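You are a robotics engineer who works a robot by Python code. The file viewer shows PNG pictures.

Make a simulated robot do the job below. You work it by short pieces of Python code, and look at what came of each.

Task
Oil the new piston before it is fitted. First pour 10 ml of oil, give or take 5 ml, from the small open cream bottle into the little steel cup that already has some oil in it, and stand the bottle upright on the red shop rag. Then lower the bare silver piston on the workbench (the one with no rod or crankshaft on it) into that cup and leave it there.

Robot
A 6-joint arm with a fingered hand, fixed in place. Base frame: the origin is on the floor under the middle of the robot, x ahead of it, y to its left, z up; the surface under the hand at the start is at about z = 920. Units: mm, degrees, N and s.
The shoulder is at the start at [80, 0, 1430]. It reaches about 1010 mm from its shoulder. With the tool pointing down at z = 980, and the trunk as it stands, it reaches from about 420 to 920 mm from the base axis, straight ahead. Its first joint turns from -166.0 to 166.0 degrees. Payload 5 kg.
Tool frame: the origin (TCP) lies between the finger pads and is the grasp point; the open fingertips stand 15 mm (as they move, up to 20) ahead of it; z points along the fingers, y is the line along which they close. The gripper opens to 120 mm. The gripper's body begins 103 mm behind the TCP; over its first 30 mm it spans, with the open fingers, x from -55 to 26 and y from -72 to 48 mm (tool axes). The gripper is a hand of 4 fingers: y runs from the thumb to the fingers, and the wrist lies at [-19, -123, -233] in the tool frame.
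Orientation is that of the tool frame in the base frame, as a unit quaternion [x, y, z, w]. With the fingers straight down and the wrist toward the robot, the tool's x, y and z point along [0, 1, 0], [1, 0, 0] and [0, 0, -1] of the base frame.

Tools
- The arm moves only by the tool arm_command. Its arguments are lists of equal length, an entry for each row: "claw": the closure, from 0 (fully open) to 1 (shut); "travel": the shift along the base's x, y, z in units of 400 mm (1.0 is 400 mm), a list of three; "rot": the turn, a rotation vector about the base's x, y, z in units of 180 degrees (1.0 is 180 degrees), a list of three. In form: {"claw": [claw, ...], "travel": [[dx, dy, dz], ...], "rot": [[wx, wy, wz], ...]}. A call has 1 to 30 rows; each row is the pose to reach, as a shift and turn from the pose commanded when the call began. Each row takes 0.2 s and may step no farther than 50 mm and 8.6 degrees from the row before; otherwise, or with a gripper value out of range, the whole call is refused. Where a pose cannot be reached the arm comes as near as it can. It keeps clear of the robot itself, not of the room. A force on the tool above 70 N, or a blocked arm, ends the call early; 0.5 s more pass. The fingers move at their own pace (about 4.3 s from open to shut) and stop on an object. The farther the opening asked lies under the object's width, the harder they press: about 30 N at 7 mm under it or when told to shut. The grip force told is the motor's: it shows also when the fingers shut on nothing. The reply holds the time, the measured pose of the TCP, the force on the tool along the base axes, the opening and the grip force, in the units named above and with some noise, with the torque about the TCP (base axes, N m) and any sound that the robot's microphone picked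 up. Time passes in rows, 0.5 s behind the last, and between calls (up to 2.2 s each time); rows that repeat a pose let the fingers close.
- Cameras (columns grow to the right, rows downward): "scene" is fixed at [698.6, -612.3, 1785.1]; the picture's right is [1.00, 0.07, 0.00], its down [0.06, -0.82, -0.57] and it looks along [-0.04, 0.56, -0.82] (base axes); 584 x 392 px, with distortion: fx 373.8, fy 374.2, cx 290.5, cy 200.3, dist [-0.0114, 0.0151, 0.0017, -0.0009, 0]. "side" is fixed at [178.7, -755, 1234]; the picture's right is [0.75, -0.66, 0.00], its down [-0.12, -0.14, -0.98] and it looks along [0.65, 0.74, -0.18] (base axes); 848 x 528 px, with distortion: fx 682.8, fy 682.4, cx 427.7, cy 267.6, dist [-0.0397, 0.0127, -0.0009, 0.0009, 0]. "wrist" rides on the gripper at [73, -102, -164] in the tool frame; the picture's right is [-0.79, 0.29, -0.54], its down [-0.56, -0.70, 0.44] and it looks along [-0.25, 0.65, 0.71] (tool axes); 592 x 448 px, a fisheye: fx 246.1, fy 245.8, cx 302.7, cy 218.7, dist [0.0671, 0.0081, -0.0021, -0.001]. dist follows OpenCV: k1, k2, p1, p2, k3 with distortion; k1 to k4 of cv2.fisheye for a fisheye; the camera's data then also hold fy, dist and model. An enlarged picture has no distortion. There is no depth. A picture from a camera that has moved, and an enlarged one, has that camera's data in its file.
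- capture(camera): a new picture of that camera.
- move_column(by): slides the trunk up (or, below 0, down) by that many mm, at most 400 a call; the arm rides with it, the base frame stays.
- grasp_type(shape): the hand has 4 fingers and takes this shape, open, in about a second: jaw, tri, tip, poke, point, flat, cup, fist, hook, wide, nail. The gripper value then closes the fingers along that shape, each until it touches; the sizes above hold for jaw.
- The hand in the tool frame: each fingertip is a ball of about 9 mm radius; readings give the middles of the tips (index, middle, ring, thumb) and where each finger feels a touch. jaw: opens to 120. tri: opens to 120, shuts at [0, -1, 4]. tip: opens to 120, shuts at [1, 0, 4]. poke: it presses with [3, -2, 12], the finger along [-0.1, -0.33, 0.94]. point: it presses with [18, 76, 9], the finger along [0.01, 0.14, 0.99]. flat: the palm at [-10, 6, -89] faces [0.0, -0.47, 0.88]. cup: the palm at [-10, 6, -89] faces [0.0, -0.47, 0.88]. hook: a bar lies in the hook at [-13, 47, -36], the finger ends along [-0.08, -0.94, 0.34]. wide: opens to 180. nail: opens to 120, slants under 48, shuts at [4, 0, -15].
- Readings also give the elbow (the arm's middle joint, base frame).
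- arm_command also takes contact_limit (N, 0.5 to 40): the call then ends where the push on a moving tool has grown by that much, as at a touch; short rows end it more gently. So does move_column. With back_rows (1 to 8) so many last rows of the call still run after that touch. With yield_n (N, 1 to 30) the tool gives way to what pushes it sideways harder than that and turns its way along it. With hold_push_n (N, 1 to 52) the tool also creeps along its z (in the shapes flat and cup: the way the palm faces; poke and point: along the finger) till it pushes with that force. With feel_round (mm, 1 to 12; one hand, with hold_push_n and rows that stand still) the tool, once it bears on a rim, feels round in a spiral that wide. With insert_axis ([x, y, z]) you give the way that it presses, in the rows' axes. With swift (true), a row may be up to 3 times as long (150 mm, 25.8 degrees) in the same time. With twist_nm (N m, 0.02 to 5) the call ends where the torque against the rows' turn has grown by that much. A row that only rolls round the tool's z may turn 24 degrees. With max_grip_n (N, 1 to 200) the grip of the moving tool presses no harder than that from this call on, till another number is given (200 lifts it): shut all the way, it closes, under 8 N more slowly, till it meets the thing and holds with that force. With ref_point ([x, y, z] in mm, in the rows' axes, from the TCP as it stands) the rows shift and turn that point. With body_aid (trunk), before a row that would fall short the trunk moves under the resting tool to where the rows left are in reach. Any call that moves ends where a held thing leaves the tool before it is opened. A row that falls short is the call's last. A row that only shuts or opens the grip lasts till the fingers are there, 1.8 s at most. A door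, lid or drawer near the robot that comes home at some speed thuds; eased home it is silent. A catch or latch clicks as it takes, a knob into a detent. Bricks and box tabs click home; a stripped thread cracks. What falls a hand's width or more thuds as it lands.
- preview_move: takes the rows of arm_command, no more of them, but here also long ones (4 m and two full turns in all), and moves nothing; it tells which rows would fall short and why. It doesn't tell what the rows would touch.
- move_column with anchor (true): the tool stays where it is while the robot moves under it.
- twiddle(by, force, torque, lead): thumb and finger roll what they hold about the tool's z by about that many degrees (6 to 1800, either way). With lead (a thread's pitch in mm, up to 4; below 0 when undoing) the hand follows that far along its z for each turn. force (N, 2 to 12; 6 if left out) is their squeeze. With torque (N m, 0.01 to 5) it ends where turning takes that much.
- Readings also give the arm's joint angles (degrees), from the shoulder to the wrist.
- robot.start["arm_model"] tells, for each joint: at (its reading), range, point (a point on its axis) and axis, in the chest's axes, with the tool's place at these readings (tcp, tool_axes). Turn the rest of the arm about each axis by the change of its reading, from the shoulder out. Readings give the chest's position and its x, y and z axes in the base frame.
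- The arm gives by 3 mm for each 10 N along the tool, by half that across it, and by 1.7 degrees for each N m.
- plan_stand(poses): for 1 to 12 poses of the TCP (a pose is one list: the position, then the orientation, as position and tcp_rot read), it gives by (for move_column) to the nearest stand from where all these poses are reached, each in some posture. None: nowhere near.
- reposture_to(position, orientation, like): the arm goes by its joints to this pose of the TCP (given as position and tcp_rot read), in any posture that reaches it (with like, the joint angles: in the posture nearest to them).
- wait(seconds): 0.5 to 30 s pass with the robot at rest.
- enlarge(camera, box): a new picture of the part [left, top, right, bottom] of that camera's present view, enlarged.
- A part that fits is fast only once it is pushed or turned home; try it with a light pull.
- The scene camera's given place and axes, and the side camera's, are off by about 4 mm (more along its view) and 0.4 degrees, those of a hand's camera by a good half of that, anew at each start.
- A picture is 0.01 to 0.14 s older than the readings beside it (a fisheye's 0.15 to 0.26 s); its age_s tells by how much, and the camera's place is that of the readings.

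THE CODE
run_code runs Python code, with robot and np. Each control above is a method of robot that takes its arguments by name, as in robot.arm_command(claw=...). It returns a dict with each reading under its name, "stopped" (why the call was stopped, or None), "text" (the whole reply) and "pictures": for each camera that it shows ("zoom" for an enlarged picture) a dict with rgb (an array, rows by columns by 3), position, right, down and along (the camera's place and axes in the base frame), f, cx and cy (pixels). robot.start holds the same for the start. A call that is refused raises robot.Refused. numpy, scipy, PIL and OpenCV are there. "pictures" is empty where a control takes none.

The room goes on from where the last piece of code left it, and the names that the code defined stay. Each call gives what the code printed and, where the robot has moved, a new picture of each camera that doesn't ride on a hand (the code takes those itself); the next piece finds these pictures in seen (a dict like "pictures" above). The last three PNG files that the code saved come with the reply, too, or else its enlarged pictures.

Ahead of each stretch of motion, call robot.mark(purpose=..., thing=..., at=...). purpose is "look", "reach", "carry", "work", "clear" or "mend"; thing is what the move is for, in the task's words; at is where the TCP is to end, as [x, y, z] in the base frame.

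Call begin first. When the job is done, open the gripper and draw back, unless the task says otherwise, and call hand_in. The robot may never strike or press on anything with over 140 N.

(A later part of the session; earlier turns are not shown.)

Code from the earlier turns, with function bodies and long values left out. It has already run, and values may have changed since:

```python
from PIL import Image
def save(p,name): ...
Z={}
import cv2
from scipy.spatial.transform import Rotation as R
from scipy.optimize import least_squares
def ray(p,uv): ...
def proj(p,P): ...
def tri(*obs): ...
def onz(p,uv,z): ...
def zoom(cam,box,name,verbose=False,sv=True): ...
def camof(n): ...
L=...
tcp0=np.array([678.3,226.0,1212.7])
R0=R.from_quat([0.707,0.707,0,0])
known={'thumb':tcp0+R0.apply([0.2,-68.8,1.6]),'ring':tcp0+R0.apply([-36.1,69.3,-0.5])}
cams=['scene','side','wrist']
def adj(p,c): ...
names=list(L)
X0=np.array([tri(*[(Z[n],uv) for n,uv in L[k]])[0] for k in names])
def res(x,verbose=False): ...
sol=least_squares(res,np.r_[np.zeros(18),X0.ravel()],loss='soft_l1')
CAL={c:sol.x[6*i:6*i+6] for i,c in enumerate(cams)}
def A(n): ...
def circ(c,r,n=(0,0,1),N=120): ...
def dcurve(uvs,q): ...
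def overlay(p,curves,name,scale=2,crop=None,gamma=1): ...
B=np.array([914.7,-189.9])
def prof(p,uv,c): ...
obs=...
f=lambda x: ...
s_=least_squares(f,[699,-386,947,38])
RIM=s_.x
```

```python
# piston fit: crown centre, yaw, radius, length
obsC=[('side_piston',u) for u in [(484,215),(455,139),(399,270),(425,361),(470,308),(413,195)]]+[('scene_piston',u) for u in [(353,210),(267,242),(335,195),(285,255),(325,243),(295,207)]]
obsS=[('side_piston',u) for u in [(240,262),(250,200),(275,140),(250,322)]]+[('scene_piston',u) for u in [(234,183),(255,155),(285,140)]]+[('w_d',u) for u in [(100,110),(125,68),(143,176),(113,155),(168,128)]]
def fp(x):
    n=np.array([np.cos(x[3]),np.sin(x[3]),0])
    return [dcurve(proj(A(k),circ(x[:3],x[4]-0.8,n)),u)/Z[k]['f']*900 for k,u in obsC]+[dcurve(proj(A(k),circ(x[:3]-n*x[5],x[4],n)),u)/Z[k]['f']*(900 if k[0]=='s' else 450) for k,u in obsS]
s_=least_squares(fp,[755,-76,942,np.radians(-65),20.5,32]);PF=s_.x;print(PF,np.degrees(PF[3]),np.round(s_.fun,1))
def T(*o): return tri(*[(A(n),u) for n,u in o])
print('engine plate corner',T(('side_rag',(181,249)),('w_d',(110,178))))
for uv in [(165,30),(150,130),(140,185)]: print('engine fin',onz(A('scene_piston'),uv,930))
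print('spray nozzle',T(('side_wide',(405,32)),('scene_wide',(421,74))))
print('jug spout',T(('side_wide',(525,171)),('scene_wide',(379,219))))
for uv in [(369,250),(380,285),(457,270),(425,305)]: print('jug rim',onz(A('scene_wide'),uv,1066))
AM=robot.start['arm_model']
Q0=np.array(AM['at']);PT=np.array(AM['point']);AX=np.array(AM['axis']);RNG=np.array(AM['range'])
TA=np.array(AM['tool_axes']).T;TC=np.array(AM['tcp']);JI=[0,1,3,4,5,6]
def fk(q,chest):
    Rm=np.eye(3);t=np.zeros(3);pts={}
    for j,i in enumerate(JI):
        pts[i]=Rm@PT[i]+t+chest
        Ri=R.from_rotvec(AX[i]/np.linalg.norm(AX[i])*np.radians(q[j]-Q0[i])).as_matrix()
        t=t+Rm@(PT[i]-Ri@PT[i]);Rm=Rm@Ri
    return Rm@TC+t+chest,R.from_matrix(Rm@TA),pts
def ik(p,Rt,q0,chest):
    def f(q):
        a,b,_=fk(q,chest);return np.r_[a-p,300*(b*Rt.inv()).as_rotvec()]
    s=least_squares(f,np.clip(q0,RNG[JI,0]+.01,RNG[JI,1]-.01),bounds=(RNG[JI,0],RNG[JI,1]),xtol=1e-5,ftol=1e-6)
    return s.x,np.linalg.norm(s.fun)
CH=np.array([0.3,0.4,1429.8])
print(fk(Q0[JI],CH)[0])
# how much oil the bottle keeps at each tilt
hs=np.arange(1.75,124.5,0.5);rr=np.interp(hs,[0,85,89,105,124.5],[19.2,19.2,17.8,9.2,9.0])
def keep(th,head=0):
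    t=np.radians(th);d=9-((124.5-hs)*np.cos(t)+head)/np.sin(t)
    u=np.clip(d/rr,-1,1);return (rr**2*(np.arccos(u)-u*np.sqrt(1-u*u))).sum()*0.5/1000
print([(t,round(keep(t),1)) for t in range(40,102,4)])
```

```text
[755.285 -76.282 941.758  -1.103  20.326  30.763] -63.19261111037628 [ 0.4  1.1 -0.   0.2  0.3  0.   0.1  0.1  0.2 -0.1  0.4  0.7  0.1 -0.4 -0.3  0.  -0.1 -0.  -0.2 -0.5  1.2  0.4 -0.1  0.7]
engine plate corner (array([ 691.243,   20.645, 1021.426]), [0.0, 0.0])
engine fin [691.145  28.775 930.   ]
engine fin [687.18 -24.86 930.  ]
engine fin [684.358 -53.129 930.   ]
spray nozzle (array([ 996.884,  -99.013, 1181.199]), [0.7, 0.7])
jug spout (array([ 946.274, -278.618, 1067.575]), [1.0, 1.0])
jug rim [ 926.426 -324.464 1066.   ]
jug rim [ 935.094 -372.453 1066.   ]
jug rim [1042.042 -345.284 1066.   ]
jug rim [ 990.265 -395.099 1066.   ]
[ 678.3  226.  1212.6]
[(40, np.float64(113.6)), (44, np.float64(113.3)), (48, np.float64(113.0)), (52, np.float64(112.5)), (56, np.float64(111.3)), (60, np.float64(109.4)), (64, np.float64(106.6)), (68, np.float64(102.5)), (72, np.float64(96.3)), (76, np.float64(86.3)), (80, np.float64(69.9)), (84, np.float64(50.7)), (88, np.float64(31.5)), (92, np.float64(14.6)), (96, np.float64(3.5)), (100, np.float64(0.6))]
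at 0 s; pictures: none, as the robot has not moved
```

```python
def Rg(psi,beta):
    p,b=np.radians([psi,beta]);x=np.array([np.sin(b)*np.cos(p),np.sin(b)*np.sin(p),np.cos(b)]);z=np.array([np.cos(b)*np.cos(p),np.cos(b)*np.sin(p),-np.sin(b)])
    return R.from_matrix(np.c_[x,np.cross(z,x),z])
GP=np.array([-2,0,1.]);ZG=985.;ZT=1045.4
def tiltR(dirdeg,th):
    a=np.radians(dirdeg);return R.from_rotvec(np.array([-np.sin(a),np.cos(a),0])*np.radians(th))
def pourpose(lip,psi,phi,th,beta):
    d=np.radians(psi-phi);Ru=Rg(psi,beta)
    lip_t=GP+Ru.inv().apply([9.5*np.cos(d),9.5*np.sin(d),ZT-ZG])
    Rt=tiltR(psi-phi,th)*Ru
    return np.array(lip)-Rt.apply(lip_t),Rt
def show(tag,p,Rt,q,ch):
    q,e=ik(p,Rt,q,ch);_,_,pts=fk(q,ch)
    print(tag,'q',q.round(0),'err',round(e,1),'elbow',pts[3].round(0),'wrist',pts[5].round(0));return q
for cz in (1430,1370):
  ch=np.array([0.3,0.4,cz]);print('--- chest',cz)
  for beta in (30,):
    for psi in (10,20,30):
        Rt=Rg(psi,beta);show(f'grasp b{beta} psi{psi}',np.r_[B,ZG]-Rt.apply(GP),Rt,np.array([15,50,45,0,-30,-80.]),ch)
    for psi,phi in ((-20,50),(-35,55),(-50,55),(-20,70),(-40,40),(-5,70)):
        q=np.array([25,45,60,-30,-50,-60.])
        for th in (0,45,75,95):
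            p,Rt=pourpose([699,-378,972+max(0,75-th)*1.6],psi,phi,th,beta);q=show(f' pour psi{psi} phi{phi} th{th}',p,Rt,q,ch)
    for psi in (20,35):
        Rt=Rg(psi,beta);show(f'rag b{beta} psi{psi}',np.r_[935,140,ZG+2]-Rt.apply(GP),Rt,np.array([-15,50,45,0,-30,-80.]),ch)
```

```text
--- chest 1430
grasp b30 psi10 q [ 10.  37.  53. 140.  31. -65.] err 0.0 elbow [ 351.  -47. 1127.] wrist [ 685. -105. 1087.]
grasp b30 psi20 q [ 14.  36.  54. -16. -25.  88.] err 0.0 elbow [ 344.  -65. 1125.] wrist [ 674. -147. 1087.]
grasp b30 psi30 q [ 18.  38.  51.  16. -23.  54.] err 0.0 elbow [ 347.  -86. 1133.] wrist [ 670. -189. 1087.]
 pour psi-20 phi50 th0 q [ 22.  18.  92. -43. -58. 116.] err 0.0 elbow [ 230.  -59. 1054.] wrist [ 539. -181. 1134.]
 pour psi-20 phi50 th45 q [ 29.  31.  85.  -7. -95. 105.] err 0.0 elbow [ 293. -118. 1101.] wrist [ 573. -275. 1219.]
 pour psi-20 phi50 th75 q [  36.   46.   57.   12. -106.  105.] err 0.0 elbow [ 338. -187. 1174.] wrist [ 614. -386. 1214.]
 pour psi-20 phi50 th95 q [ 40.  68.  12.  22. -99. 100.] err 9.0 elbow [ 382. -249. 1310.] wrist [ 634. -458. 1210.]
 pour psi-35 phi55 th0 q [ 16.  24.  83. -57. -71. 132.] err 0.0 elbow [ 272.  -54. 1073.] wrist [ 596. -147. 1134.]
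 pour psi-35 phi55 th45 q [ 25.  32.  83. -13. -94. 124.] err 0.0 elbow [ 303. -105. 1104.] wrist [ 596. -244. 1213.]
 pour psi-35 phi55 th75 q [  35.   40.   67.   15. -101.  125.] err 0.0 elbow [ 320. -166. 1144.] wrist [ 596. -358. 1206.]
 pour psi-35 phi55 th95 q [  40.   50.   47.   31. -104.  124.] err 0.0 elbow [ 336. -218. 1197.] wrist [ 596. -440. 1199.]
 pour psi-50 phi55 th0 q [  11.   61.    2.  -75.  -79. -172.] err 70.4 elbow [ 449.  -69. 1267.] wrist [ 730. -122. 1079.]
 pour psi-50 phi55 th45 q [  13.   66.    2.  -39.  -67. -172.] err 141.4 elbow [ 458.  -86. 1299.] wrist [ 750. -153. 1134.]
 pour psi-50 phi55 th75 q [  16.   68.    2.  -16.  -62. -172.] err 204.1 elbow [ 456. -109. 1313.] wrist [ 750. -195. 1159.]
 pour psi-50 phi55 th95 q [  20.   73.    2.    4.  -68. -172.] err 252.3 elbow [ 456. -140. 1348.] wrist [ 754. -251. 1223.]
 pour psi-20 phi70 th0 q [ 21.  18.  92. -44. -58. 116.] err 0.0 elbow [ 232.  -59. 1055.] wrist [ 542. -181. 1134.]
 pour psi-20 phi70 th45 q [ 30.  26.  90.  -1. -83. 114.] err 0.0 elbow [ 262. -105. 1079.] wrist [ 542. -268. 1189.]
 pour psi-20 phi70 th75 q [ 38.  33.  74.  25. -92. 117.] err 0.0 elbow [ 279. -158. 1110.] wrist [ 542. -367. 1173.]
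 pour psi-20 phi70 th95 q [ 43.  41.  59.  41. -97. 119.] err 0.0 elbow [ 294. -202. 1146.] wrist [ 542. -437. 1165.]
 pour psi-40 phi40 th0 q [ 15.  26.  79. -60. -76. 137.] err 0.0 elbow [ 287.  -54. 1082.] wrist [ 614. -139. 1134.]
 pour psi-40 phi40 th45 q [  24.   37.   77.  -19. -101.  122.] err 0.0 elbow [ 332. -109. 1127.] wrist [ 632. -240. 1226.]
 pour psi-40 phi40 th75 q [  32.   50.   51.    6. -107.  120.] err 0.0 elbow [ 365. -179. 1198.] wrist [ 654. -361. 1225.]
 pour psi-40 phi40 th95 q [  37.   69.   12.   19. -100.  114.] err 13.9 elbow [ 393. -238. 1317.] wrist [ 655. -437. 1223.]
 pour psi-5 phi70 th0 q [ 29.  15.  96. -22. -48.  93.] err 0.0 elbow [ 206.  -69. 1047.] wrist [ 497. -228. 1134.]
 pour psi-5 phi70 th45 q [ 35.  26.  89.   9. -84.  95.] err 0.0 elbow [ 255. -124. 1082.] wrist [ 519. -312. 1189.]
 pour psi-5 phi70 th75 q [ 41.  38.  66.  28. -96. 100.] err 0.0 elbow [ 290. -184. 1131.] wrist [ 545. -408. 1173.]
 pour psi-5 phi70 th95 q [  45.   50.   41.   39. -101.  101.] err 0.0 elbow [ 320. -236. 1199.] wrist [ 563. -475. 1165.]
rag b30 psi20 q [-17.  43.  42. 121.  41. -40.] err 0.0 elbow [ 373.   88. 1159.] wrist [ 694.  183. 1089.]
rag b30 psi35 q [-11.  39.  50. 145.  28. -70.] err 0.0 elbow [ 359.   55. 1136.] wrist [ 691.  120. 1089.]
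--- chest 1370
grasp b30 psi10 q [ 10.  36.  64. -31. -39. 105.] err 0.0 elbow [ 349.  -47. 1065.] wrist [ 685. -106. 1087.]
grasp b30 psi20 q [ 14.  36.  64. -12. -35.  83.] err 0.0 elbow [ 343.  -65. 1063.] wrist [ 674. -147. 1087.]
grasp b30 psi30 q [ 18.  37.  62.  11. -34.  59.] err 0.0 elbow [ 345.  -85. 1070.] wrist [ 670. -189. 1087.]
 pour psi-20 phi50 th0 q [ 22.  20.  99. -40. -65. 109.] err 0.0 elbow [ 246.  -65. 1002.] wrist [ 539. -181. 1134.]
 pour psi-20 phi50 th45 q [  29.   35.   90.   -7. -103.  103.] err 0.0 elbow [ 310. -128. 1057.] wrist [ 573. -275. 1219.]
 pour psi-20 phi50 th75 q [  36.   48.   64.   13. -114.  107.] err 0.0 elbow [ 346. -192. 1126.] wrist [ 614. -386. 1214.]
 pour psi-20 phi50 th95 q [  40.   67.   23.   23. -110.  104.] err 0.0 elbow [ 381. -248. 1247.] wrist [ 642. -465. 1207.]
 pour psi-35 phi55 th0 q [ 16.  26.  90. -55. -76. 124.] err 0.0 elbow [ 286.  -58. 1021.] wrist [ 596. -147. 1134.]
 pour psi-35 phi55 th45 q [  25.   35.   88.  -13. -102.  122.] err 0.0 elbow [ 320. -113. 1059.] wrist [ 596. -244. 1213.]
 pour psi-35 phi55 th75 q [  35.   43.   72.   16. -109.  127.] err 0.0 elbow [ 330. -173. 1097.] wrist [ 596. -358. 1206.]
 pour psi-35 phi55 th95 q [  40.   51.   55.   33. -111.  129.] err 0.0 elbow [ 339. -221. 1144.] wrist [ 596. -440. 1199.]
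 pour psi-50 phi55 th0 q [  10.   65.    2.  -75.  -83. -172.] err 95.2 elbow [ 459.  -67. 1231.] wrist [ 751. -119. 1060.]
 pour psi-50 phi55 th45 q [  12.   71.    2.  -38.  -73. -172.] err 160.7 elbow [ 469.  -83. 1273.] wrist [ 775. -148. 1135.]
 pour psi-50 phi55 th75 q [  16.   74.    2.  -13.  -71. -172.] err 215.8 elbow [ 466. -113. 1295.] wrist [ 773. -204. 1174.]
 pour psi-50 phi55 th95 q [  33.   39.   89.   36. -115. -172.] err 170.6 elbow [ 320. -156. 1078.] wrist [ 563. -316. 1259.]
 pour psi-20 phi70 th0 q [ 21.  21.  98. -40. -65. 109.] err 0.0 elbow [ 248.  -65. 1003.] wrist [ 542. -181. 1134.]
 pour psi-20 phi70 th45 q [ 30.  29.  95.  -1. -92. 113.] err 0.0 elbow [ 279. -115. 1032.] wrist [ 542. -268. 1189.]
 pour psi-20 phi70 th75 q [  38.   35.   80.   25. -100.  120.] err 0.0 elbow [ 290. -166. 1061.] wrist [ 542. -367. 1173.]
 pour psi-20 phi70 th95 q [  43.   42.   66.   42. -104.  125.] err 0.0 elbow [ 299. -207. 1094.] wrist [ 542. -437. 1165.]
 pour psi-40 phi40 th0 q [ 15.  28.  86. -59. -80. 129.] err 0.0 elbow [ 299.  -57. 1029.] wrist [ 614. -139. 1134.]
 pour psi-40 phi40 th45 q [  24.   40.   81.  -19. -109.  120.] err 0.0 elbow [ 347. -116. 1083.] wrist [ 632. -240. 1226.]
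 pour psi-40 phi40 th75 q [  32.   52.   57.    6. -115.  121.] err 2.4 elbow [ 372. -184. 1151.] wrist [ 655. -362. 1223.]
 pour psi-40 phi40 th95 q [  37.   73.   12.   19. -106.  116.] err 3.1 elbow [ 399. -242. 1288.] wrist [ 666. -445. 1219.]
 pour psi-5 phi70 th0 q [ 29.  18. 102. -19. -56.  89.] err 0.0 elbow [223. -78. 995.] wrist [ 497. -228. 1134.]
 pour psi-5 phi70 th45 q [ 35.  29.  94.   9. -93.  97.] err 0.0 elbow [ 271. -135. 1034.] wrist [ 519. -312. 1189.]
 pour psi-5 phi70 th75 q [  41.   40.   73.   29. -104.  104.] err 0.0 elbow [ 297. -191. 1081.] wrist [ 545. -408. 1173.]
 pour psi-5 phi70 th95 q [  45.   50.   51.   41. -109.  107.] err 0.0 elbow [ 320. -236. 1138.] wrist [ 563. -475. 1165.]
rag b30 psi20 q [-17.  41.  55. 130.  47. -53.] err 0.0 elbow [ 367.   86. 1091.] wrist [ 694.  183. 1089.]
rag b30 psi35 q [-11.  38.  61. -27. -37. 100.] err 0.0 elbow [ 356.   54. 1073.] wrist [ 691.  119. 1089.]
at 0 s; pictures: none, as the robot has not moved
```

```python
from scipy.spatial.transform import Slerp
ST={'p':tcp0.copy(),'R':R0,'claw':0.0,'q':Q0[JI].copy(),'ch':CH.copy()}
def rows(path):
    return dict(claw=[float(c) for _,_,c in path],travel=[((np.array(p)-ST['p'])/400).tolist() for p,_,_ in path],rot=[((r*ST['R'].inv()).as_rotvec()/np.pi).tolist() for _,r,_ in path])
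def upd(r):
    ST['last']=r;ST['q']=np.array(r['joint angles'])[JI];ST['ch']=np.array([0.3,0.4,r['chest position'][2]])
def go(path,quiet=False,**kw):
    r=robot.arm_command(**rows(path),**kw);upd(r)
    if r['stopped']:
        ST['p']=np.array(r['position']);ST['R']=R.from_quat(r['tcp_rot']);print('STOPPED',r['stopped'])
    else: ST['p'],ST['R']=np.array(path[-1][0],float),path[-1][1]
    ST['claw']=path[-1][2]
    if not quiet:
        print(r['text']);print('err',(np.array(r['position'])-ST['p']).round(1),np.degrees((R.from_quat(r['tcp_rot'])*ST['R'].inv()).as_rotvec()).round(2))
    return r
def bez(P,t):
    P=[np.array(p,float) for p in P]
    while len(P)>1: P=[a*(1-t)+b*t for a,b in zip(P[:-1],P[1:])]
    return P[0]
def ss(t): t=np.clip(t,0,1);return t*t*(3-2*t)
OB={'engine':([595,-90,920],[693,60,1032]),'studs':([622,-122,920],[664,-90,1012]),'crank':([592,-232,920],[702,-115,966]),'spray':([980,-205,920],[1060,-92,1190]),
    'jug':([925,-400,920],[1045,-275,1070]),'piston':([722,-87,920],[775,-38,963]),'table':([370,-900,800],[1130,900,921.5]),'case':([535,135,920],[600,205,955]),'ring':([655,-520,920],[720,-460,945])}
def dbox(p,b): return np.linalg.norm(np.maximum(0,np.maximum(np.array(b[0])-p,p-np.array(b[1]))))
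def dcyl(p,c,r,zt): return np.hypot(max(0,np.linalg.norm(p[:2]-c)-r),max(0,p[2]-zt))
def spheres(p,Rt,claw,pts):
    h=(1-claw)*60+9
    S=[('thumb',[0,-h,3],11),('thumb2',[0,-h/2-34,-30],13),('thumb3',[5,-58,-70],20),('index',[8,h,5],11),('mid',[-14,h,5],11),('ring',[-36,h,0],11),
       ('ik',[16,h/2+42,-48],13),('rk',[-46,h/2+42,-48],13),('palm',[-15,10,-110],46),('heel',[-15,-55,-140],48),('cam',[73,-102,-164],30)]
    out=[(n,p+Rt.apply(v),r) for n,v,r in S]+[('wrist',pts[5],55),('flange',pts[6],45),('elbow',pts[3],75)]
    out+=[('fore',pts[3]*(1-t)+pts[5]*t,60) for t in(0.3,0.55,0.8)]
    return out
def check(path,cyl={},skip=(),frm=None,v=3):
    S0=frm or ST
    q=S0['q'];pp,pr=S0['p'],S0['R'];best={};ms=mr=mq=0
    for i,(p,Rt,c) in enumerate(path):
        qn,e=ik(p,Rt,q,S0['ch']);pts=fk(qn,S0['ch'])[2]
        ms=max(ms,np.linalg.norm(p-pp));mr=max(mr,np.degrees((Rt*pr.inv()).magnitude()));mq=max(mq,abs(qn-q).max());q,pp,pr=qn,p,Rt
        if e>0.5 or i%v==v-1 or i==len(path)-1: print(i,p.round(0),q.round(0),round(e,1))
        for n,s,r in spheres(p,Rt,c,pts):
            for k,d in [(k,dbox(s,b)-r) for k,b in OB.items() if k not in skip]+[(k,dcyl(s,*b)-r) for k,b in cyl.items()]:
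                if k not in best or d<best[k][0]: best[k]=(round(float(d)),n,i)
    print('max step',round(ms,1),round(mr,1),'joint',round(mq,1));print({k:v_ for k,v_ in best.items() if v_[0]<80})
    return {'p':pp,'R':pr,'q':q,'ch':S0['ch']}
PSI,BETA=24,30
RG=Rg(PSI,BETA);PG=np.r_[B,ZG]-RG.apply(GP);zg=RG.apply([0,0,1]);PRE=PG-62*zg
N=22;sl=Slerp([0,1],R.concatenate([R0,RG]))
path1=[(bez([tcp0,tcp0+[60,-170,-45],PRE-95*zg+[0,20,0],PRE],ss(i/N)),sl(ss(i/N/0.95)),0.42*ss(i/N/0.8)) for i in range(1,N+1)]
e1=check(path1,{'bottle':(B,20.5,1045)})
print(robot.preview_move(**rows(path1))['text'])
```

```text
2 [ 687.  199. 1205.] [ -20.   43.  108.  -13. -113.   15.] 0.0
5 [ 711.  124. 1183.] [ -11.   36.  112.   -8. -105.   22.] 0.0
8 [ 742.   15. 1146.] [  2.  29. 112.   0. -90.  30.] 0.0
11 [ 779.  -97. 1101.] [ 14.  25. 103.   7. -71.  38.] 0.0
14 [ 815. -176. 1060.] [ 20.  25.  90.  10. -53.  48.] 0.0
17 [ 847. -209. 1032.] [ 20.  27.  78.   7. -40.  60.] 0.0
20 [ 864. -212. 1019.] [ 19.  29.  72.   3. -35.  67.] 0.0
21 [ 866. -212. 1018.] [ 19.  29.  71.   3. -34.  68.] 0.0
max step 43.2 6.2 joint 6.5
{'engine': (55, 'fore', 21), 'studs': (67, 'fore', 21), 'crank': (64, 'heel', 21), 'jug': (32, 'index', 21), 'table': (55, 'ring', 21), 'bottle': (31, 'index', 21)}
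every row is in reach
fingertips at the last pose, as now bent (base frame): [[900.0, -271.0, 1023.0], [891.0, -276.0, 1003.0], [877.0, -282.0, 987.0], [839.0, -148.0, 1017.0]]
at 0 s; pictures: scene, side
```

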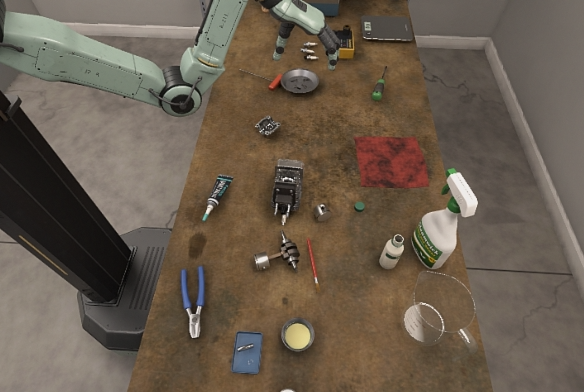

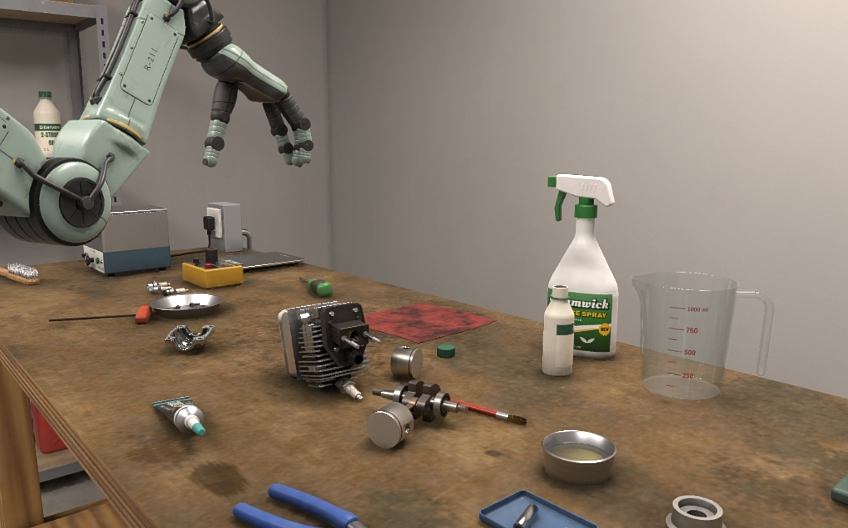

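```python
BOXS=[520,410,640,500];BOXC=[253,305,343,365]
REFS=np.mean([zoom('side',BOXS,'side_cup',sv=False)['rgb'] for _ in range(3)],0)
REFC=np.mean([zoom('scene',BOXC,'scene_cup',sv=False)['rgb'] for _ in range(3)],0)
robot.mark(purpose='reach',thing='small open cream bottle',at=PG.tolist())
r=robot.grasp_type(shape='tri');print(r['text'])
r=go(path1)
w=robot.capture(camera='wrist')['pictures']['wrist'];save(w,'w1.png')
zoom('side',[380,230,640,400],'side_pre')
zoom('scene',[310,190,450,290],'scene_pre')
```

```text
time: 0.9
position: [678.2, 226.2, 1212.8]
tcp_rot: [0.707, 0.707, 0.0, 0.0]
contact_force: [0.4, -0.4, 0.5]
ft_torque: [0.03, -0.01, -0.01]
opening: 118.3
grasp_force: 0.0
shape: tri
fingertips: [[11.1, 67.8, 3.2], [-11.9, 68.8, 5.2], [-32.9, -7.7, -63.1], [-0.3, -69.8, 2.2]]
joint angles: [-23.5, 45.1, 0.0, 105.1, -15.3, -114.8, 12.6]
elbow: [368.0, 128.9, 1169.5]
trunk travel left (down, up): [-709.0, 131.0]
chest position: [1.0, 1.1, 1429.5]
chest axes: [[1.0, 0.0001, 0.0], [-0.0001, 1.0, -0.0001], [0.0, 0.0001, 1.0]]
time: 5.7
position: [866.3, -212.7, 1017.8]
tcp_rot: [0.848, 0.181, 0.488, -0.103]
contact_force: [-0.1, -0.4, 0.9]
ft_torque: [-0.01, -0.03, 0.01]
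opening: 70.5
grasp_force: 0.0
shape: tri
fingertips: [[10.8, 43.6, 5.8], [-12.6, 43.8, 5.7], [-32.5, -8.8, -65.3], [0.0, -44.5, 3.8]]
joint angles: [18.9, 29.3, 0.0, 71.4, 3.0, -34.4, 67.5]
elbow: [299.4, -74.9, 1096.7]
joints allow a turn about the tool's z of: [110.0, -10.0]
trunk travel left (down, up): [-709.0, 131.0]
chest position: [1.0, 1.0, 1429.5]
chest axes: [[1.0, 0.0, -0.0001], [0.0, 1.0, 0.0], [0.0001, 0.0, 1.0]]
err [ 0.5 -1.  -0.4] [-0.18  0.12  0.03]
at 6 s; pictures: scene, side, w1.png, side_pre.png, scene_pre.png
```

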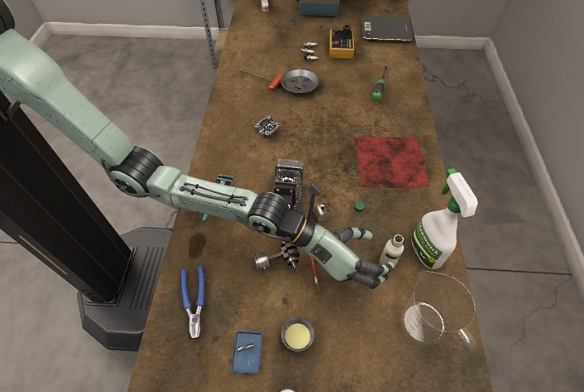

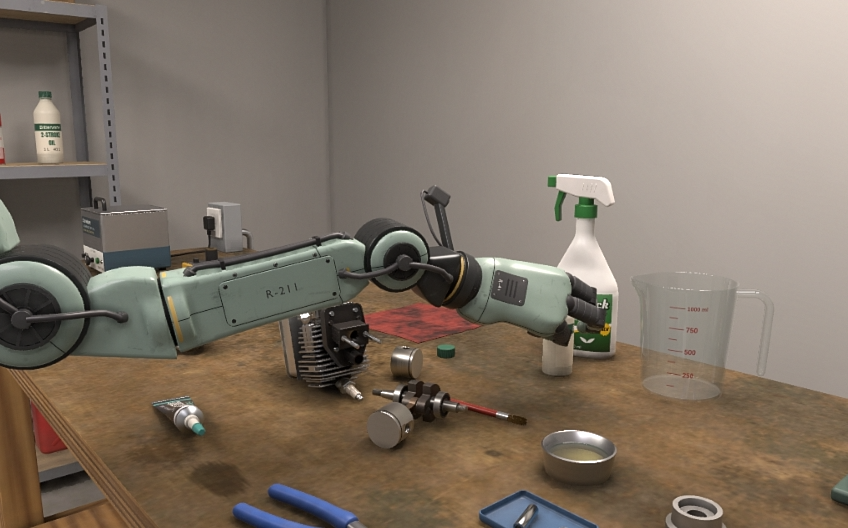

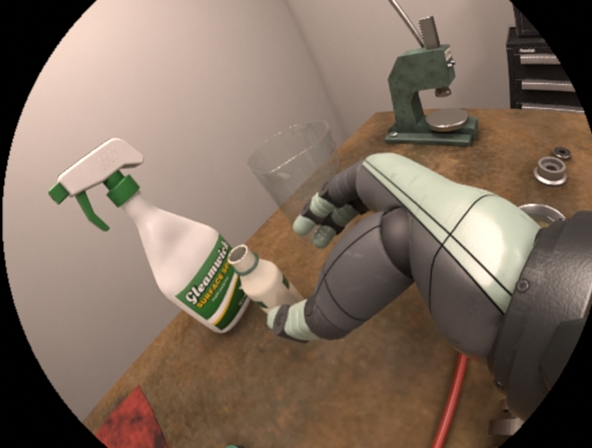

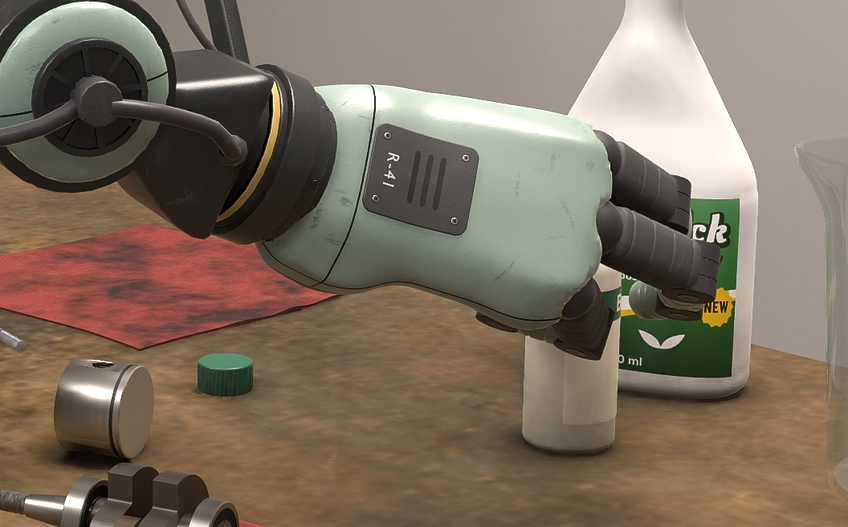

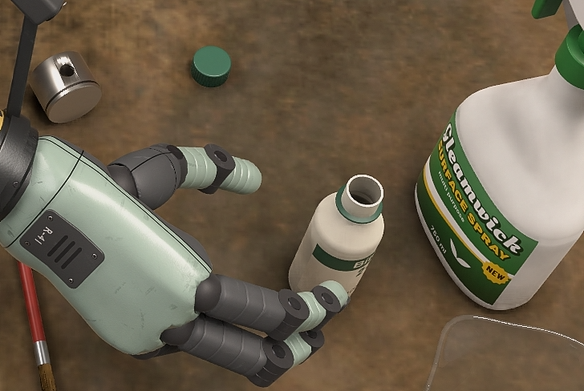

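```python
def meas(r=None):
    r=r or ST['last'];return np.array(r['position']),R.from_quat(r['tcp_rot'])
def AW(p,Rt=None):
    Rt=Rt or meas()[1];D=Rt*R0.inv();c=CAL['wrist'];return adj(p,np.r_[D.apply(c[:3]),D.apply(c[3:])])
def tips(r=None):
    r=r or ST['last'];p,Rt=meas(r);return p+Rt.apply(r['fingertips'])
def tipc(cam): return [circ(t,9,t-cam['position'],40) for t in tips()]
p=zoom('wrist',[210,190,350,345],'w_pre',sv=False);WP=AW(p)
overlay(WP,[circ([*B,ZT],10.6,N=50),circ([*B,1003],20.5,N=50)]+tipc(WP),'o1.png',2)
overlay(A('scene_pre'),[circ([*B,ZT],10.6,N=50)]+tipc(A('scene_pre')),'o2.png',2)
```

```text
at 6 s; pictures: o1.png, o2.png
```

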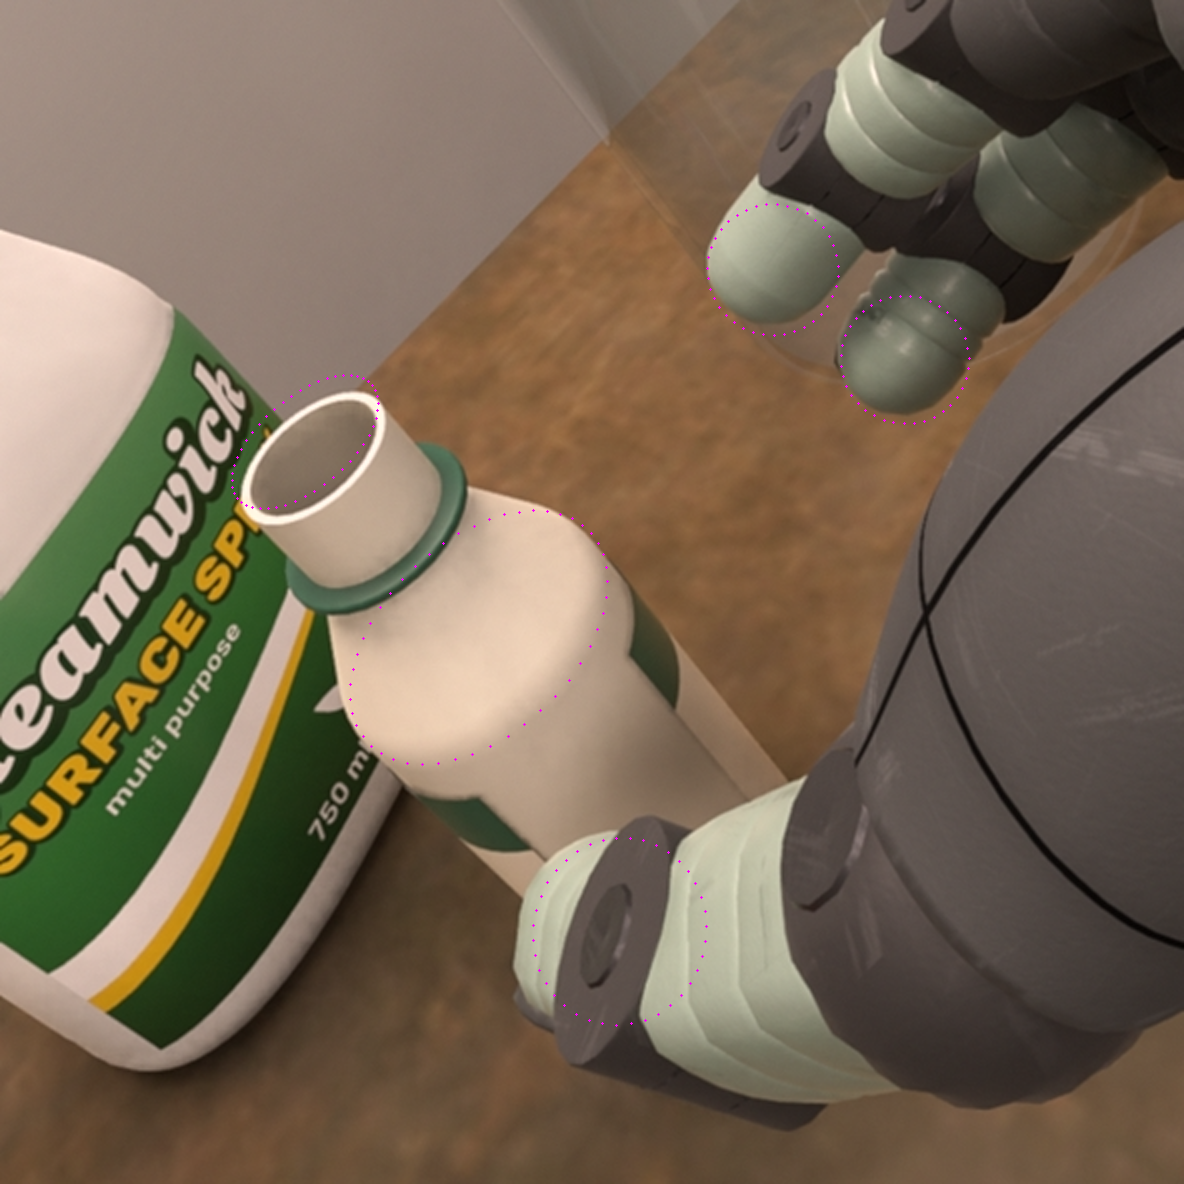

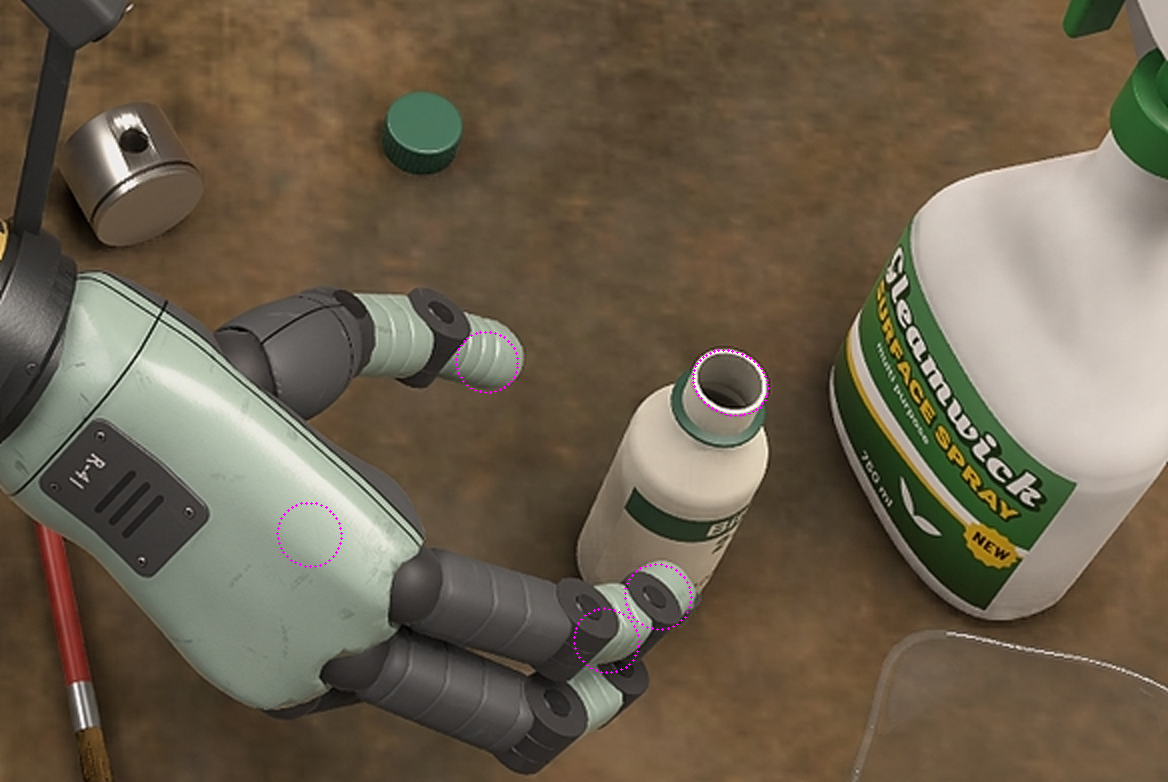

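```python
GP=np.array([-1,0,3.]);B=np.array([914.3,-189.4]);ZG=982.;ZT=1044.0
PG=np.r_[B,ZG]-RG.apply(GP)+[-0.3,0.6,0.2]
robot.mark(purpose='reach',thing='small open cream bottle',at=PG.tolist())
p0=ST['p'].copy();N=7
cl=[0.42,0.42,0.42,0.43,0.46,0.5,0.55]
path=[(p0+(PG-p0)*ss(i/N),RG,cl[i-1]) for i in range(1,N+1)]+[(PG,RG,1.0)]
r=go(path,max_grip_n=12)
p=zoom('wrist',[190,170,350,345],'w_g');WG=AW(p)
zoom('side',[480,260,660,390],'side_g')
zoom('scene',[345,215,445,282],'scene_g')
```

```text
time: 9.2
position: [913.0, -190.5, 984.2]
tcp_rot: [0.848, 0.181, 0.488, -0.103]
contact_force: [-0.4, 0.3, 0.6]
ft_torque: [-0.01, -0.01, 0.01]
opening: 37.0
grasp_force: 12.1
shape: tri
fingertips: [[10.9, 26.8, 5.2], [-11.1, 26.6, 4.7], [-33.2, -7.8, -71.9], [0.4, -26.9, 2.9]]
touch: [[11.2, 19.7, 2.9], [-10.7, 20.8, 6.3], -, [0.1, -19.9, 2.4]]
joint angles: [15.5, 36.3, 0.0, 53.6, -3.6, -23.6, 74.6]
elbow: [341.3, -73.0, 1123.7]
joints allow a turn about the tool's z of: [80.0, -10.0]
trunk travel left (down, up): [-709.0, 131.0]
chest position: [1.0, 0.9, 1429.5]
chest axes: [[1.0, 0.0, -0.0001], [0.0, 1.0, 0.0001], [0.0001, -0.0001, 1.0]]
err [ 0.9 -0.8 -0.4] [-0.18  0.12  0.03]
at 9 s; pictures: scene, side, w_g.png, side_g.png, scene_g.png
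```

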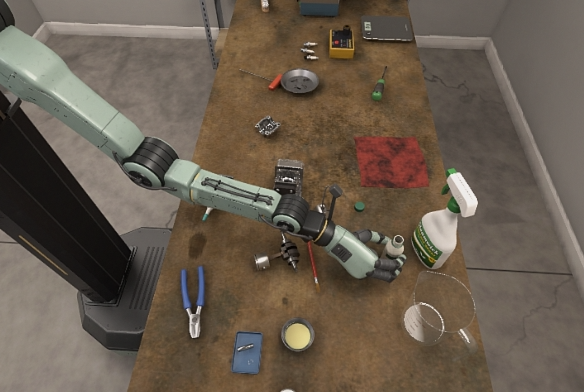

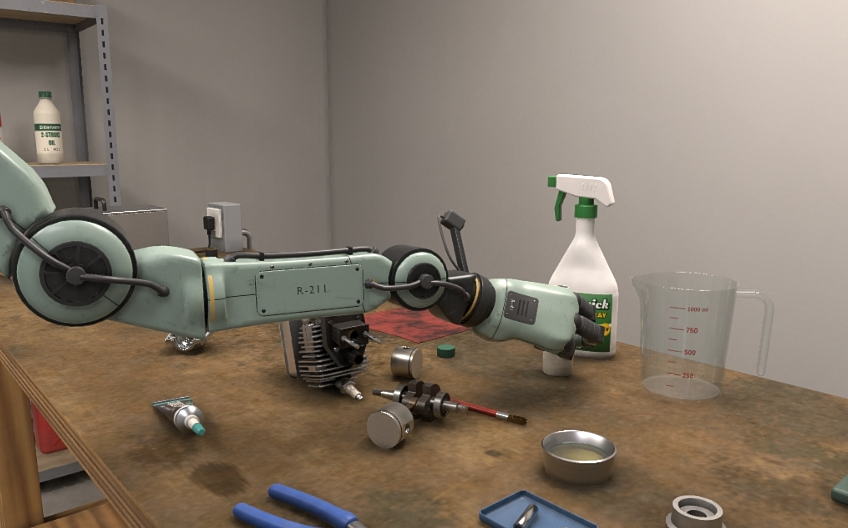

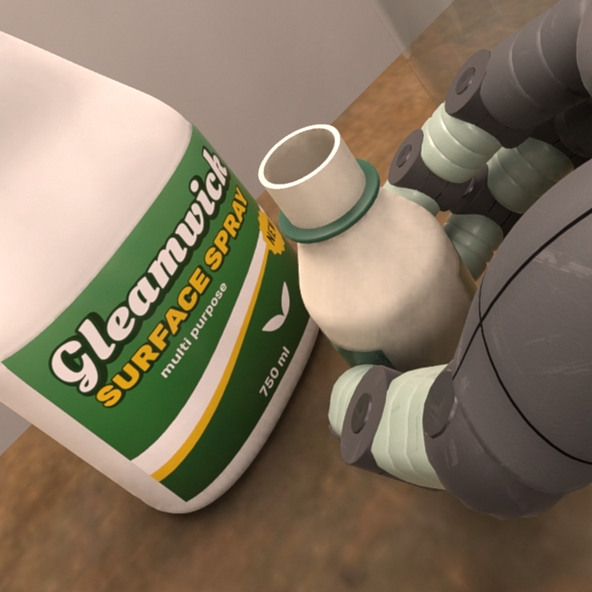

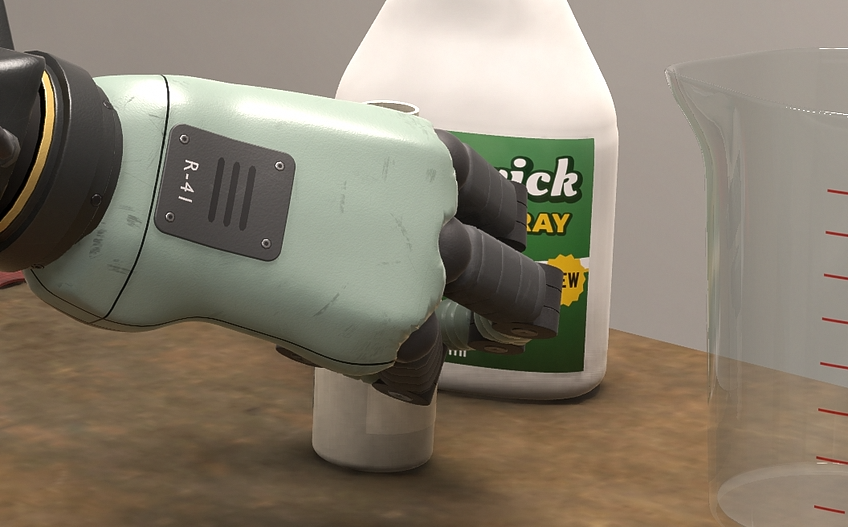

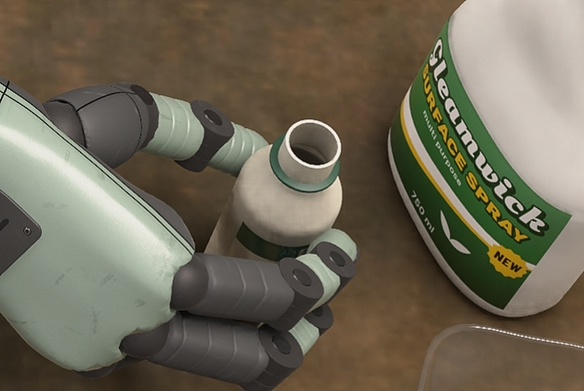

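```python
pm,Rm=meas()
obs=[(WG,u) for u in [(259,172),(275,189),(310,178),(340,138),(322,124),(285,137)]]+[(A('scene_g'),u) for u in [(285.5,144),(341.5,145),(313,119.5),(314,169)]]
up=np.array([0,0,1.])
f=lambda x:[dcurve(proj(c,circ(x[:3],x[3],(x[4],x[5],1))),u)/c['f']*np.linalg.norm(x[:3]-c['position']) for c,u in obs]+[x[4]*5,x[5]*5]
s_=least_squares(f,[*B,ZT,10.6,0,0]);print(s_.x,np.round(s_.fun,2))
print('mouth tri',tri((WG,(299.5,156.5)),(A('scene_g'),(313.5,144.5)),(A('side_g'),(388.5,106))))
print('base before',onz(A('side_bottle'),(366.5,443.5),924.5),'now',onz(A('side_g'),(373,448),924.5))
print('touch',pm+Rm.apply([[11.2,19.7,2.9],[-10.7,20.8,6.3],[0.1,-19.9,2.4]]))
M0=s_.x[:3];PGRASP,RGRASP=pm.copy(),Rm
print('mouth in tool',Rm.inv().apply(M0-pm))
# knuckles in tool frame
for a,b in [((543,298),(276,352)),((513,212),(296,285)),((424,385),(165,345))]:
    X,e=tri((A('side_g'),a),(A('scene_g'),b));print(Rm.inv().apply(X-pm),e)
```

```text
[ 914.738 -191.555 1043.764   10.818    0.006   -0.003] [-0.63 -0.24  0.26  0.44  0.06 -0.02 -0.34  0.27  0.51 -0.33  0.03 -0.01]
mouth tri (array([ 914.439, -191.959, 1044.984]), [1.5, 0.2, 1.3])
base before [ 914.419 -190.512  924.5  ] now [ 916.43  -189.968  924.5  ]
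touch [[ 928.449 -205.163  992.462]
 [ 921.541 -209.492  971.824]
 [ 906.837 -171.462  983.041]]
mouth in tool [ 52.066   1.788 -28.947]
[ -6.956  60.394 -35.368] [2.7, 2.7]
[ 19.669  47.146 -39.144] [3.3, 3.3]
[-43.508  32.171 -48.223] [0.3, 0.3]
at 9 s; pictures: none, as the robot has not moved
```

```python
MT=RGRASP.inv().apply(np.array([914.6,-191.7,1044.0])-PGRASP)
UT=RGRASP.inv().apply(np.array([914.6-916.3,-191.7+189.8,120]));UT/=np.linalg.norm(UT)
HB=123.5
def upright(psi):
    Ru=Rg(psi,BETA);u=Ru.apply(UT);ax=np.cross(u,[0,0,1]);return R.from_rotvec(ax/np.linalg.norm(ax)*np.arccos(u[2]))*Ru
PHI=52;PSIP=-36
def lip_t():
    d=np.radians(-PHI);return MT+upright(0).inv().apply([9.5*np.cos(d),9.5*np.sin(d),0])
LIPXY=np.array([699.2,-379.5])
def lipz(th):
    t=np.radians(th);a=936+124*np.cos(t)+11*np.sin(t);return 974+4*np.log1p(np.exp((a-974)/4))
def pour(th):
    Rt=tiltR(PSIP-PHI,th)*upright(PSIP);return np.r_[LIPXY,lipz(th)]-Rt.apply(lip_t()),Rt,1.0
def spheres(p,Rt,claw,pts):
    h=27 if HOLD else (1-claw)*60+9
    S=[('thumb',[0,-h,3],11),('thumb2',[0,-h/2-34,-30],13),('thumb3',[5,-58,-70],20),('index',[11,h,5],11),('mid',[-11,h,5],11),('mdip',[-10,h*0.7+27,-12],13),('mk',[-7,h*0.4+50,-36],13),
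       ('ik',[20,h*0.5+34,-39],13),('rk',[-44,32,-48],13),('palm',[-15,5,-110],46),('heel',[-15,-55,-140],48),('cam',[73,-102,-164],30)]
    if HOLD: S+=[('bottle',MT-UT*d,r) for d,r in((8,13),(45,21),(75,21),(103,21))]+[('bbase',v,1) for v in circ(MT-UT*HB,20,UT,9)]
    out=[(n,p+Rt.apply(v),r) for n,v,r in S]+[('wrist',pts[5],50),('flange',pts[6],42),('elbow',pts[3],70)]
    out+=[('fore',pts[3]*(1-t)+pts[5]*t,55) for t in(0.3,0.55,0.8)]
    return out
HOLD=True
TH1=60
pe,Re,_=pour(TH1);p0=ST['p'].copy();N=26
path2=[]
D0=(RG*upright(PSI).inv()).as_rotvec()
for i in range(1,N+1):
    t=i/N;psi=PSI+(PSIP-PSI)*ss((t-0.08)/0.85);th=TH1*ss((t-0.35)/0.65)
    path2.append((bez([p0,p0+[-5,0,75],pe+[60,15,70],pe],ss(t)),tiltR(psi-PHI,th)*R.from_rotvec(D0*(1-ss(t*2)))*upright(psi),1.0))
CUP={'cup':(RIM[:2],36.2,947)}
e2=check(path2,CUP,v=2)
check(path2[8:],CUP,v=100,frm=check(path2[:8],CUP,v=100))
e3=check([pour(t) for t in range(62,100,3)],CUP,frm=e2)
print(robot.preview_move(**rows(path2+[pour(t) for t in (70,80,90,98)]))['text'])
```

```text
1 [ 912. -190.  988.] [ 16.  36.  55.  -3. -24.  74.] 0.0
3 [ 909. -191.  998.] [ 15.  35.  58.  -7. -27.  78.] 0.0
5 [ 903. -196. 1011.] [ 14.  34.  62. -14. -31.  86.] 0.0
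7 [ 889. -205. 1024.] [ 13.  32.  68. -23. -37.  95.] 0.0
9 [ 868. -220. 1034.] [ 12.  30.  73. -31. -44. 103.] 0.0
11 [ 840. -239. 1040.] [ 12.  30.  78. -33. -55. 107.] 0.0
13 [ 809. -261. 1040.] [ 13.  31.  81. -32. -68. 109.] 0.0
15 [ 777. -282. 1035.] [ 15.  32.  83. -28. -80. 112.] 0.0
17 [ 748. -299. 1025.] [ 19.  34.  83. -22. -90. 115.] 0.0
19 [ 725. -311. 1012.] [ 23.  36.  81. -14. -97. 119.] 0.0
21 [ 709. -318. 1000.] [  26.   37.   79.   -7. -101.  122.] 0.0
23 [ 699. -321.  991.] [  29.   38.   77.   -2. -103.  123.] 0.0
25 [ 696. -322.  988.] [  30.   38.   76.    0. -103.  123.] 0.0
max step 19.4 6.4 joint 6.3
{'engine': (27, 'fore', 0), 'studs': (31, 'fore', 0), 'crank': (26, 'bbase', 25), 'spray': (37, 'index', 0), 'jug': (12, 'mk', 0), 'table': (-1, 'bbase', 0), 'cup': (11, 'index', 25)}
7 [ 889. -205. 1024.] [ 13.  32.  68. -23. -37.  95.] 0.0
max step 11.3 3.0 joint 4.6
{'engine': (27, 'fore', 0), 'studs': (31, 'fore', 0), 'crank': (54, 'flange', 0), 'spray': (37, 'index', 0), 'jug': (12, 'mk', 0), 'table': (-1, 'bbase', 0)}
17 [ 696. -322.  988.] [  30.   38.   76.    0. -103.  123.] 0.0
max step 19.4 6.4 joint 6.3
{'engine': (42, 'fore', 0), 'studs': (65, 'fore', 0), 'crank': (26, 'bbase', 17), 'spray': (77, 'bottle', 0), 'jug': (38, 'index', 0), 'table': (14, 'bbase', 17), 'cup': (11, 'index', 17)}
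2 [ 696. -320.  981.] [  32.   40.   71.    8. -104.  123.] 0.0
5 [ 696. -319.  975.] [  35.   44.   62.   15. -105.  123.] 0.0
8 [ 696. -319.  982.] [  38.   48.   53.   23. -106.  122.] 0.0
11 [ 696. -321.  991.] [  40.   54.   40.   29. -105.  121.] 0.0
12 [ 696. -322.  994.] [  41.   57.   33.   31. -104.  119.] 0.0
max step 3.2 3.0 joint 6.5
{'crank': (22, 'bbase', 4), 'table': (14, 'bbase', 0), 'cup': (6, 'index', 3)}
every row is in reach
fingertips at the last pose, as now bent (base frame): [[688.0, -326.0, 966.0], [677.0, -309.0, 975.0], [640.0, -341.0, 1047.0], [715.0, -323.0, 1013.0]]
at 9 s; pictures: scene, side
```

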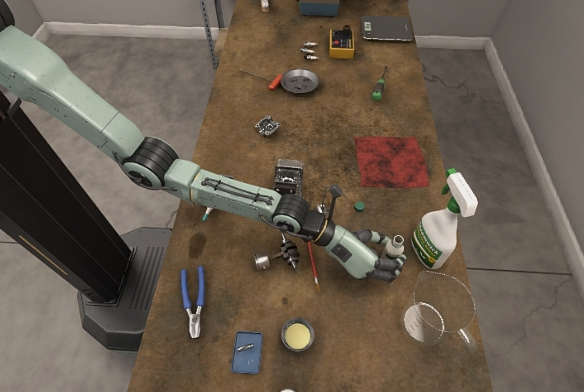

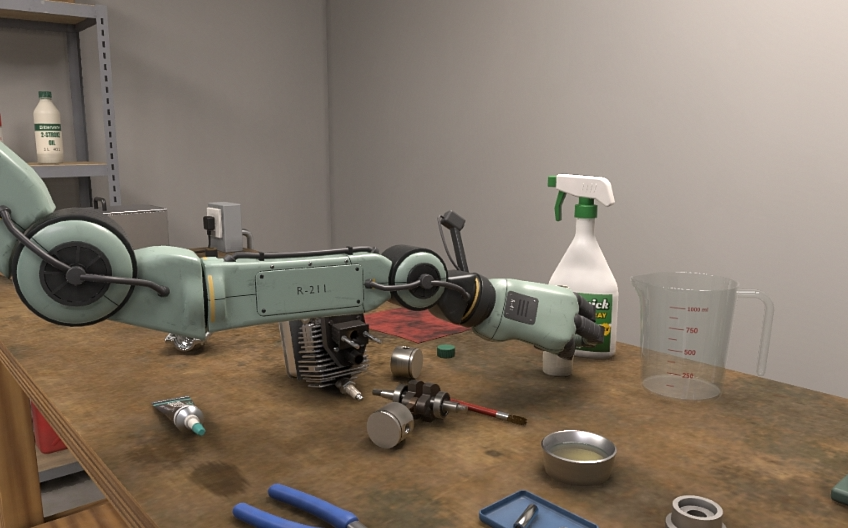

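```python
def lipz(th):
    t=np.radians(th);a=940+124*np.cos(t)+11*np.sin(t);return 977+4*np.log1p(np.exp((a-977)/4))
TH1=55
pe,Re,_=pour(TH1);p0=ST['p'].copy();N=24
path2=[]
for i in range(1,N+1):
    t=i/N;psi=PSI+(PSIP-PSI)*ss((t-0.08)/0.88);th=TH1*ss((t-0.35)/0.65)
    path2.append((bez([p0,p0+[-12,0,75],pe+[60,15,60],pe],ss(t)),tiltR(psi-PHI,th)*R.from_rotvec(D0*(1-ss(t*2)))*upright(psi),1.0))
check(path2,CUP,v=100)
robot.mark(purpose='carry',thing='small open cream bottle',at=pe.tolist())
r=go(path2);TH=TH1
def bottle_curves():
    p,Rt=meas();m=p+Rt.apply(MT);u=Rt.apply(UT)
    return [circ(m,10.7,u,40),circ(m-u*41,20.5,u,50),circ(m-u*120,20.5,u,50)]
p=zoom('wrist',[170,170,350,345],'w_p',sv=False);overlay(AW(p),bottle_curves()+[circ(RIM[:3],RIM[3])],'o1.png',1)
zoom('side',[440,320,680,500],'side_p',sv=False);overlay(A('side_p'),bottle_curves(),'o2.png',1)
zoom('scene',[240,265,360,365],'scene_p',sv=False);overlay(A('scene_p'),bottle_curves(),'o3.png',2)
```

```text
23 [ 696. -324.  995.] [  28.   37.   79.   -4. -102.  123.] 0.0
max step 20.8 6.5 joint 6.6
{'engine': (27, 'fore', 0), 'studs': (31, 'fore', 0), 'crank': (30, 'bbase', 23), 'spray': (37, 'index', 0), 'jug': (12, 'mk', 0), 'table': (-1, 'bbase', 0), 'cup': (20, 'index', 23)}
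time: 14.5
position: [694.7, -323.6, 995.2]
tcp_rot: [0.816, -0.448, 0.275, -0.241]
contact_force: [-0.5, 0.4, -0.2]
ft_torque: [-0.01, -0.01, 0.0]
opening: 37.0
grasp_force: 12.2
shape: tri
fingertips: [[10.9, 26.8, 5.2], [-11.1, 26.6, 4.7], [-33.0, -5.6, -78.1], [0.4, -26.9, 2.9]]
touch: [[11.1, 20.0, 2.9], [-10.0, 21.1, 6.1], -, [0.3, -19.6, 3.7]]
joint angles: [28.1, 36.6, 0.0, 79.5, -4.3, -102.5, 122.5]
elbow: [323.4, -128.0, 1125.0]
joints allow a turn about the tool's z of: [60.0, -270.0]
trunk travel left (down, up): [-709.0, 131.0]
chest position: [1.2, 0.9, 1429.5]
chest axes: [[1.0, 0.0, -0.0002], [0.0, 1.0, 0.0], [0.0002, 0.0, 1.0]]
err [-1.6  0.2 -0.3] [0.06 0.04 0.13]
at 15 s; pictures: scene, side, o1.png, o2.png, o3.png
```

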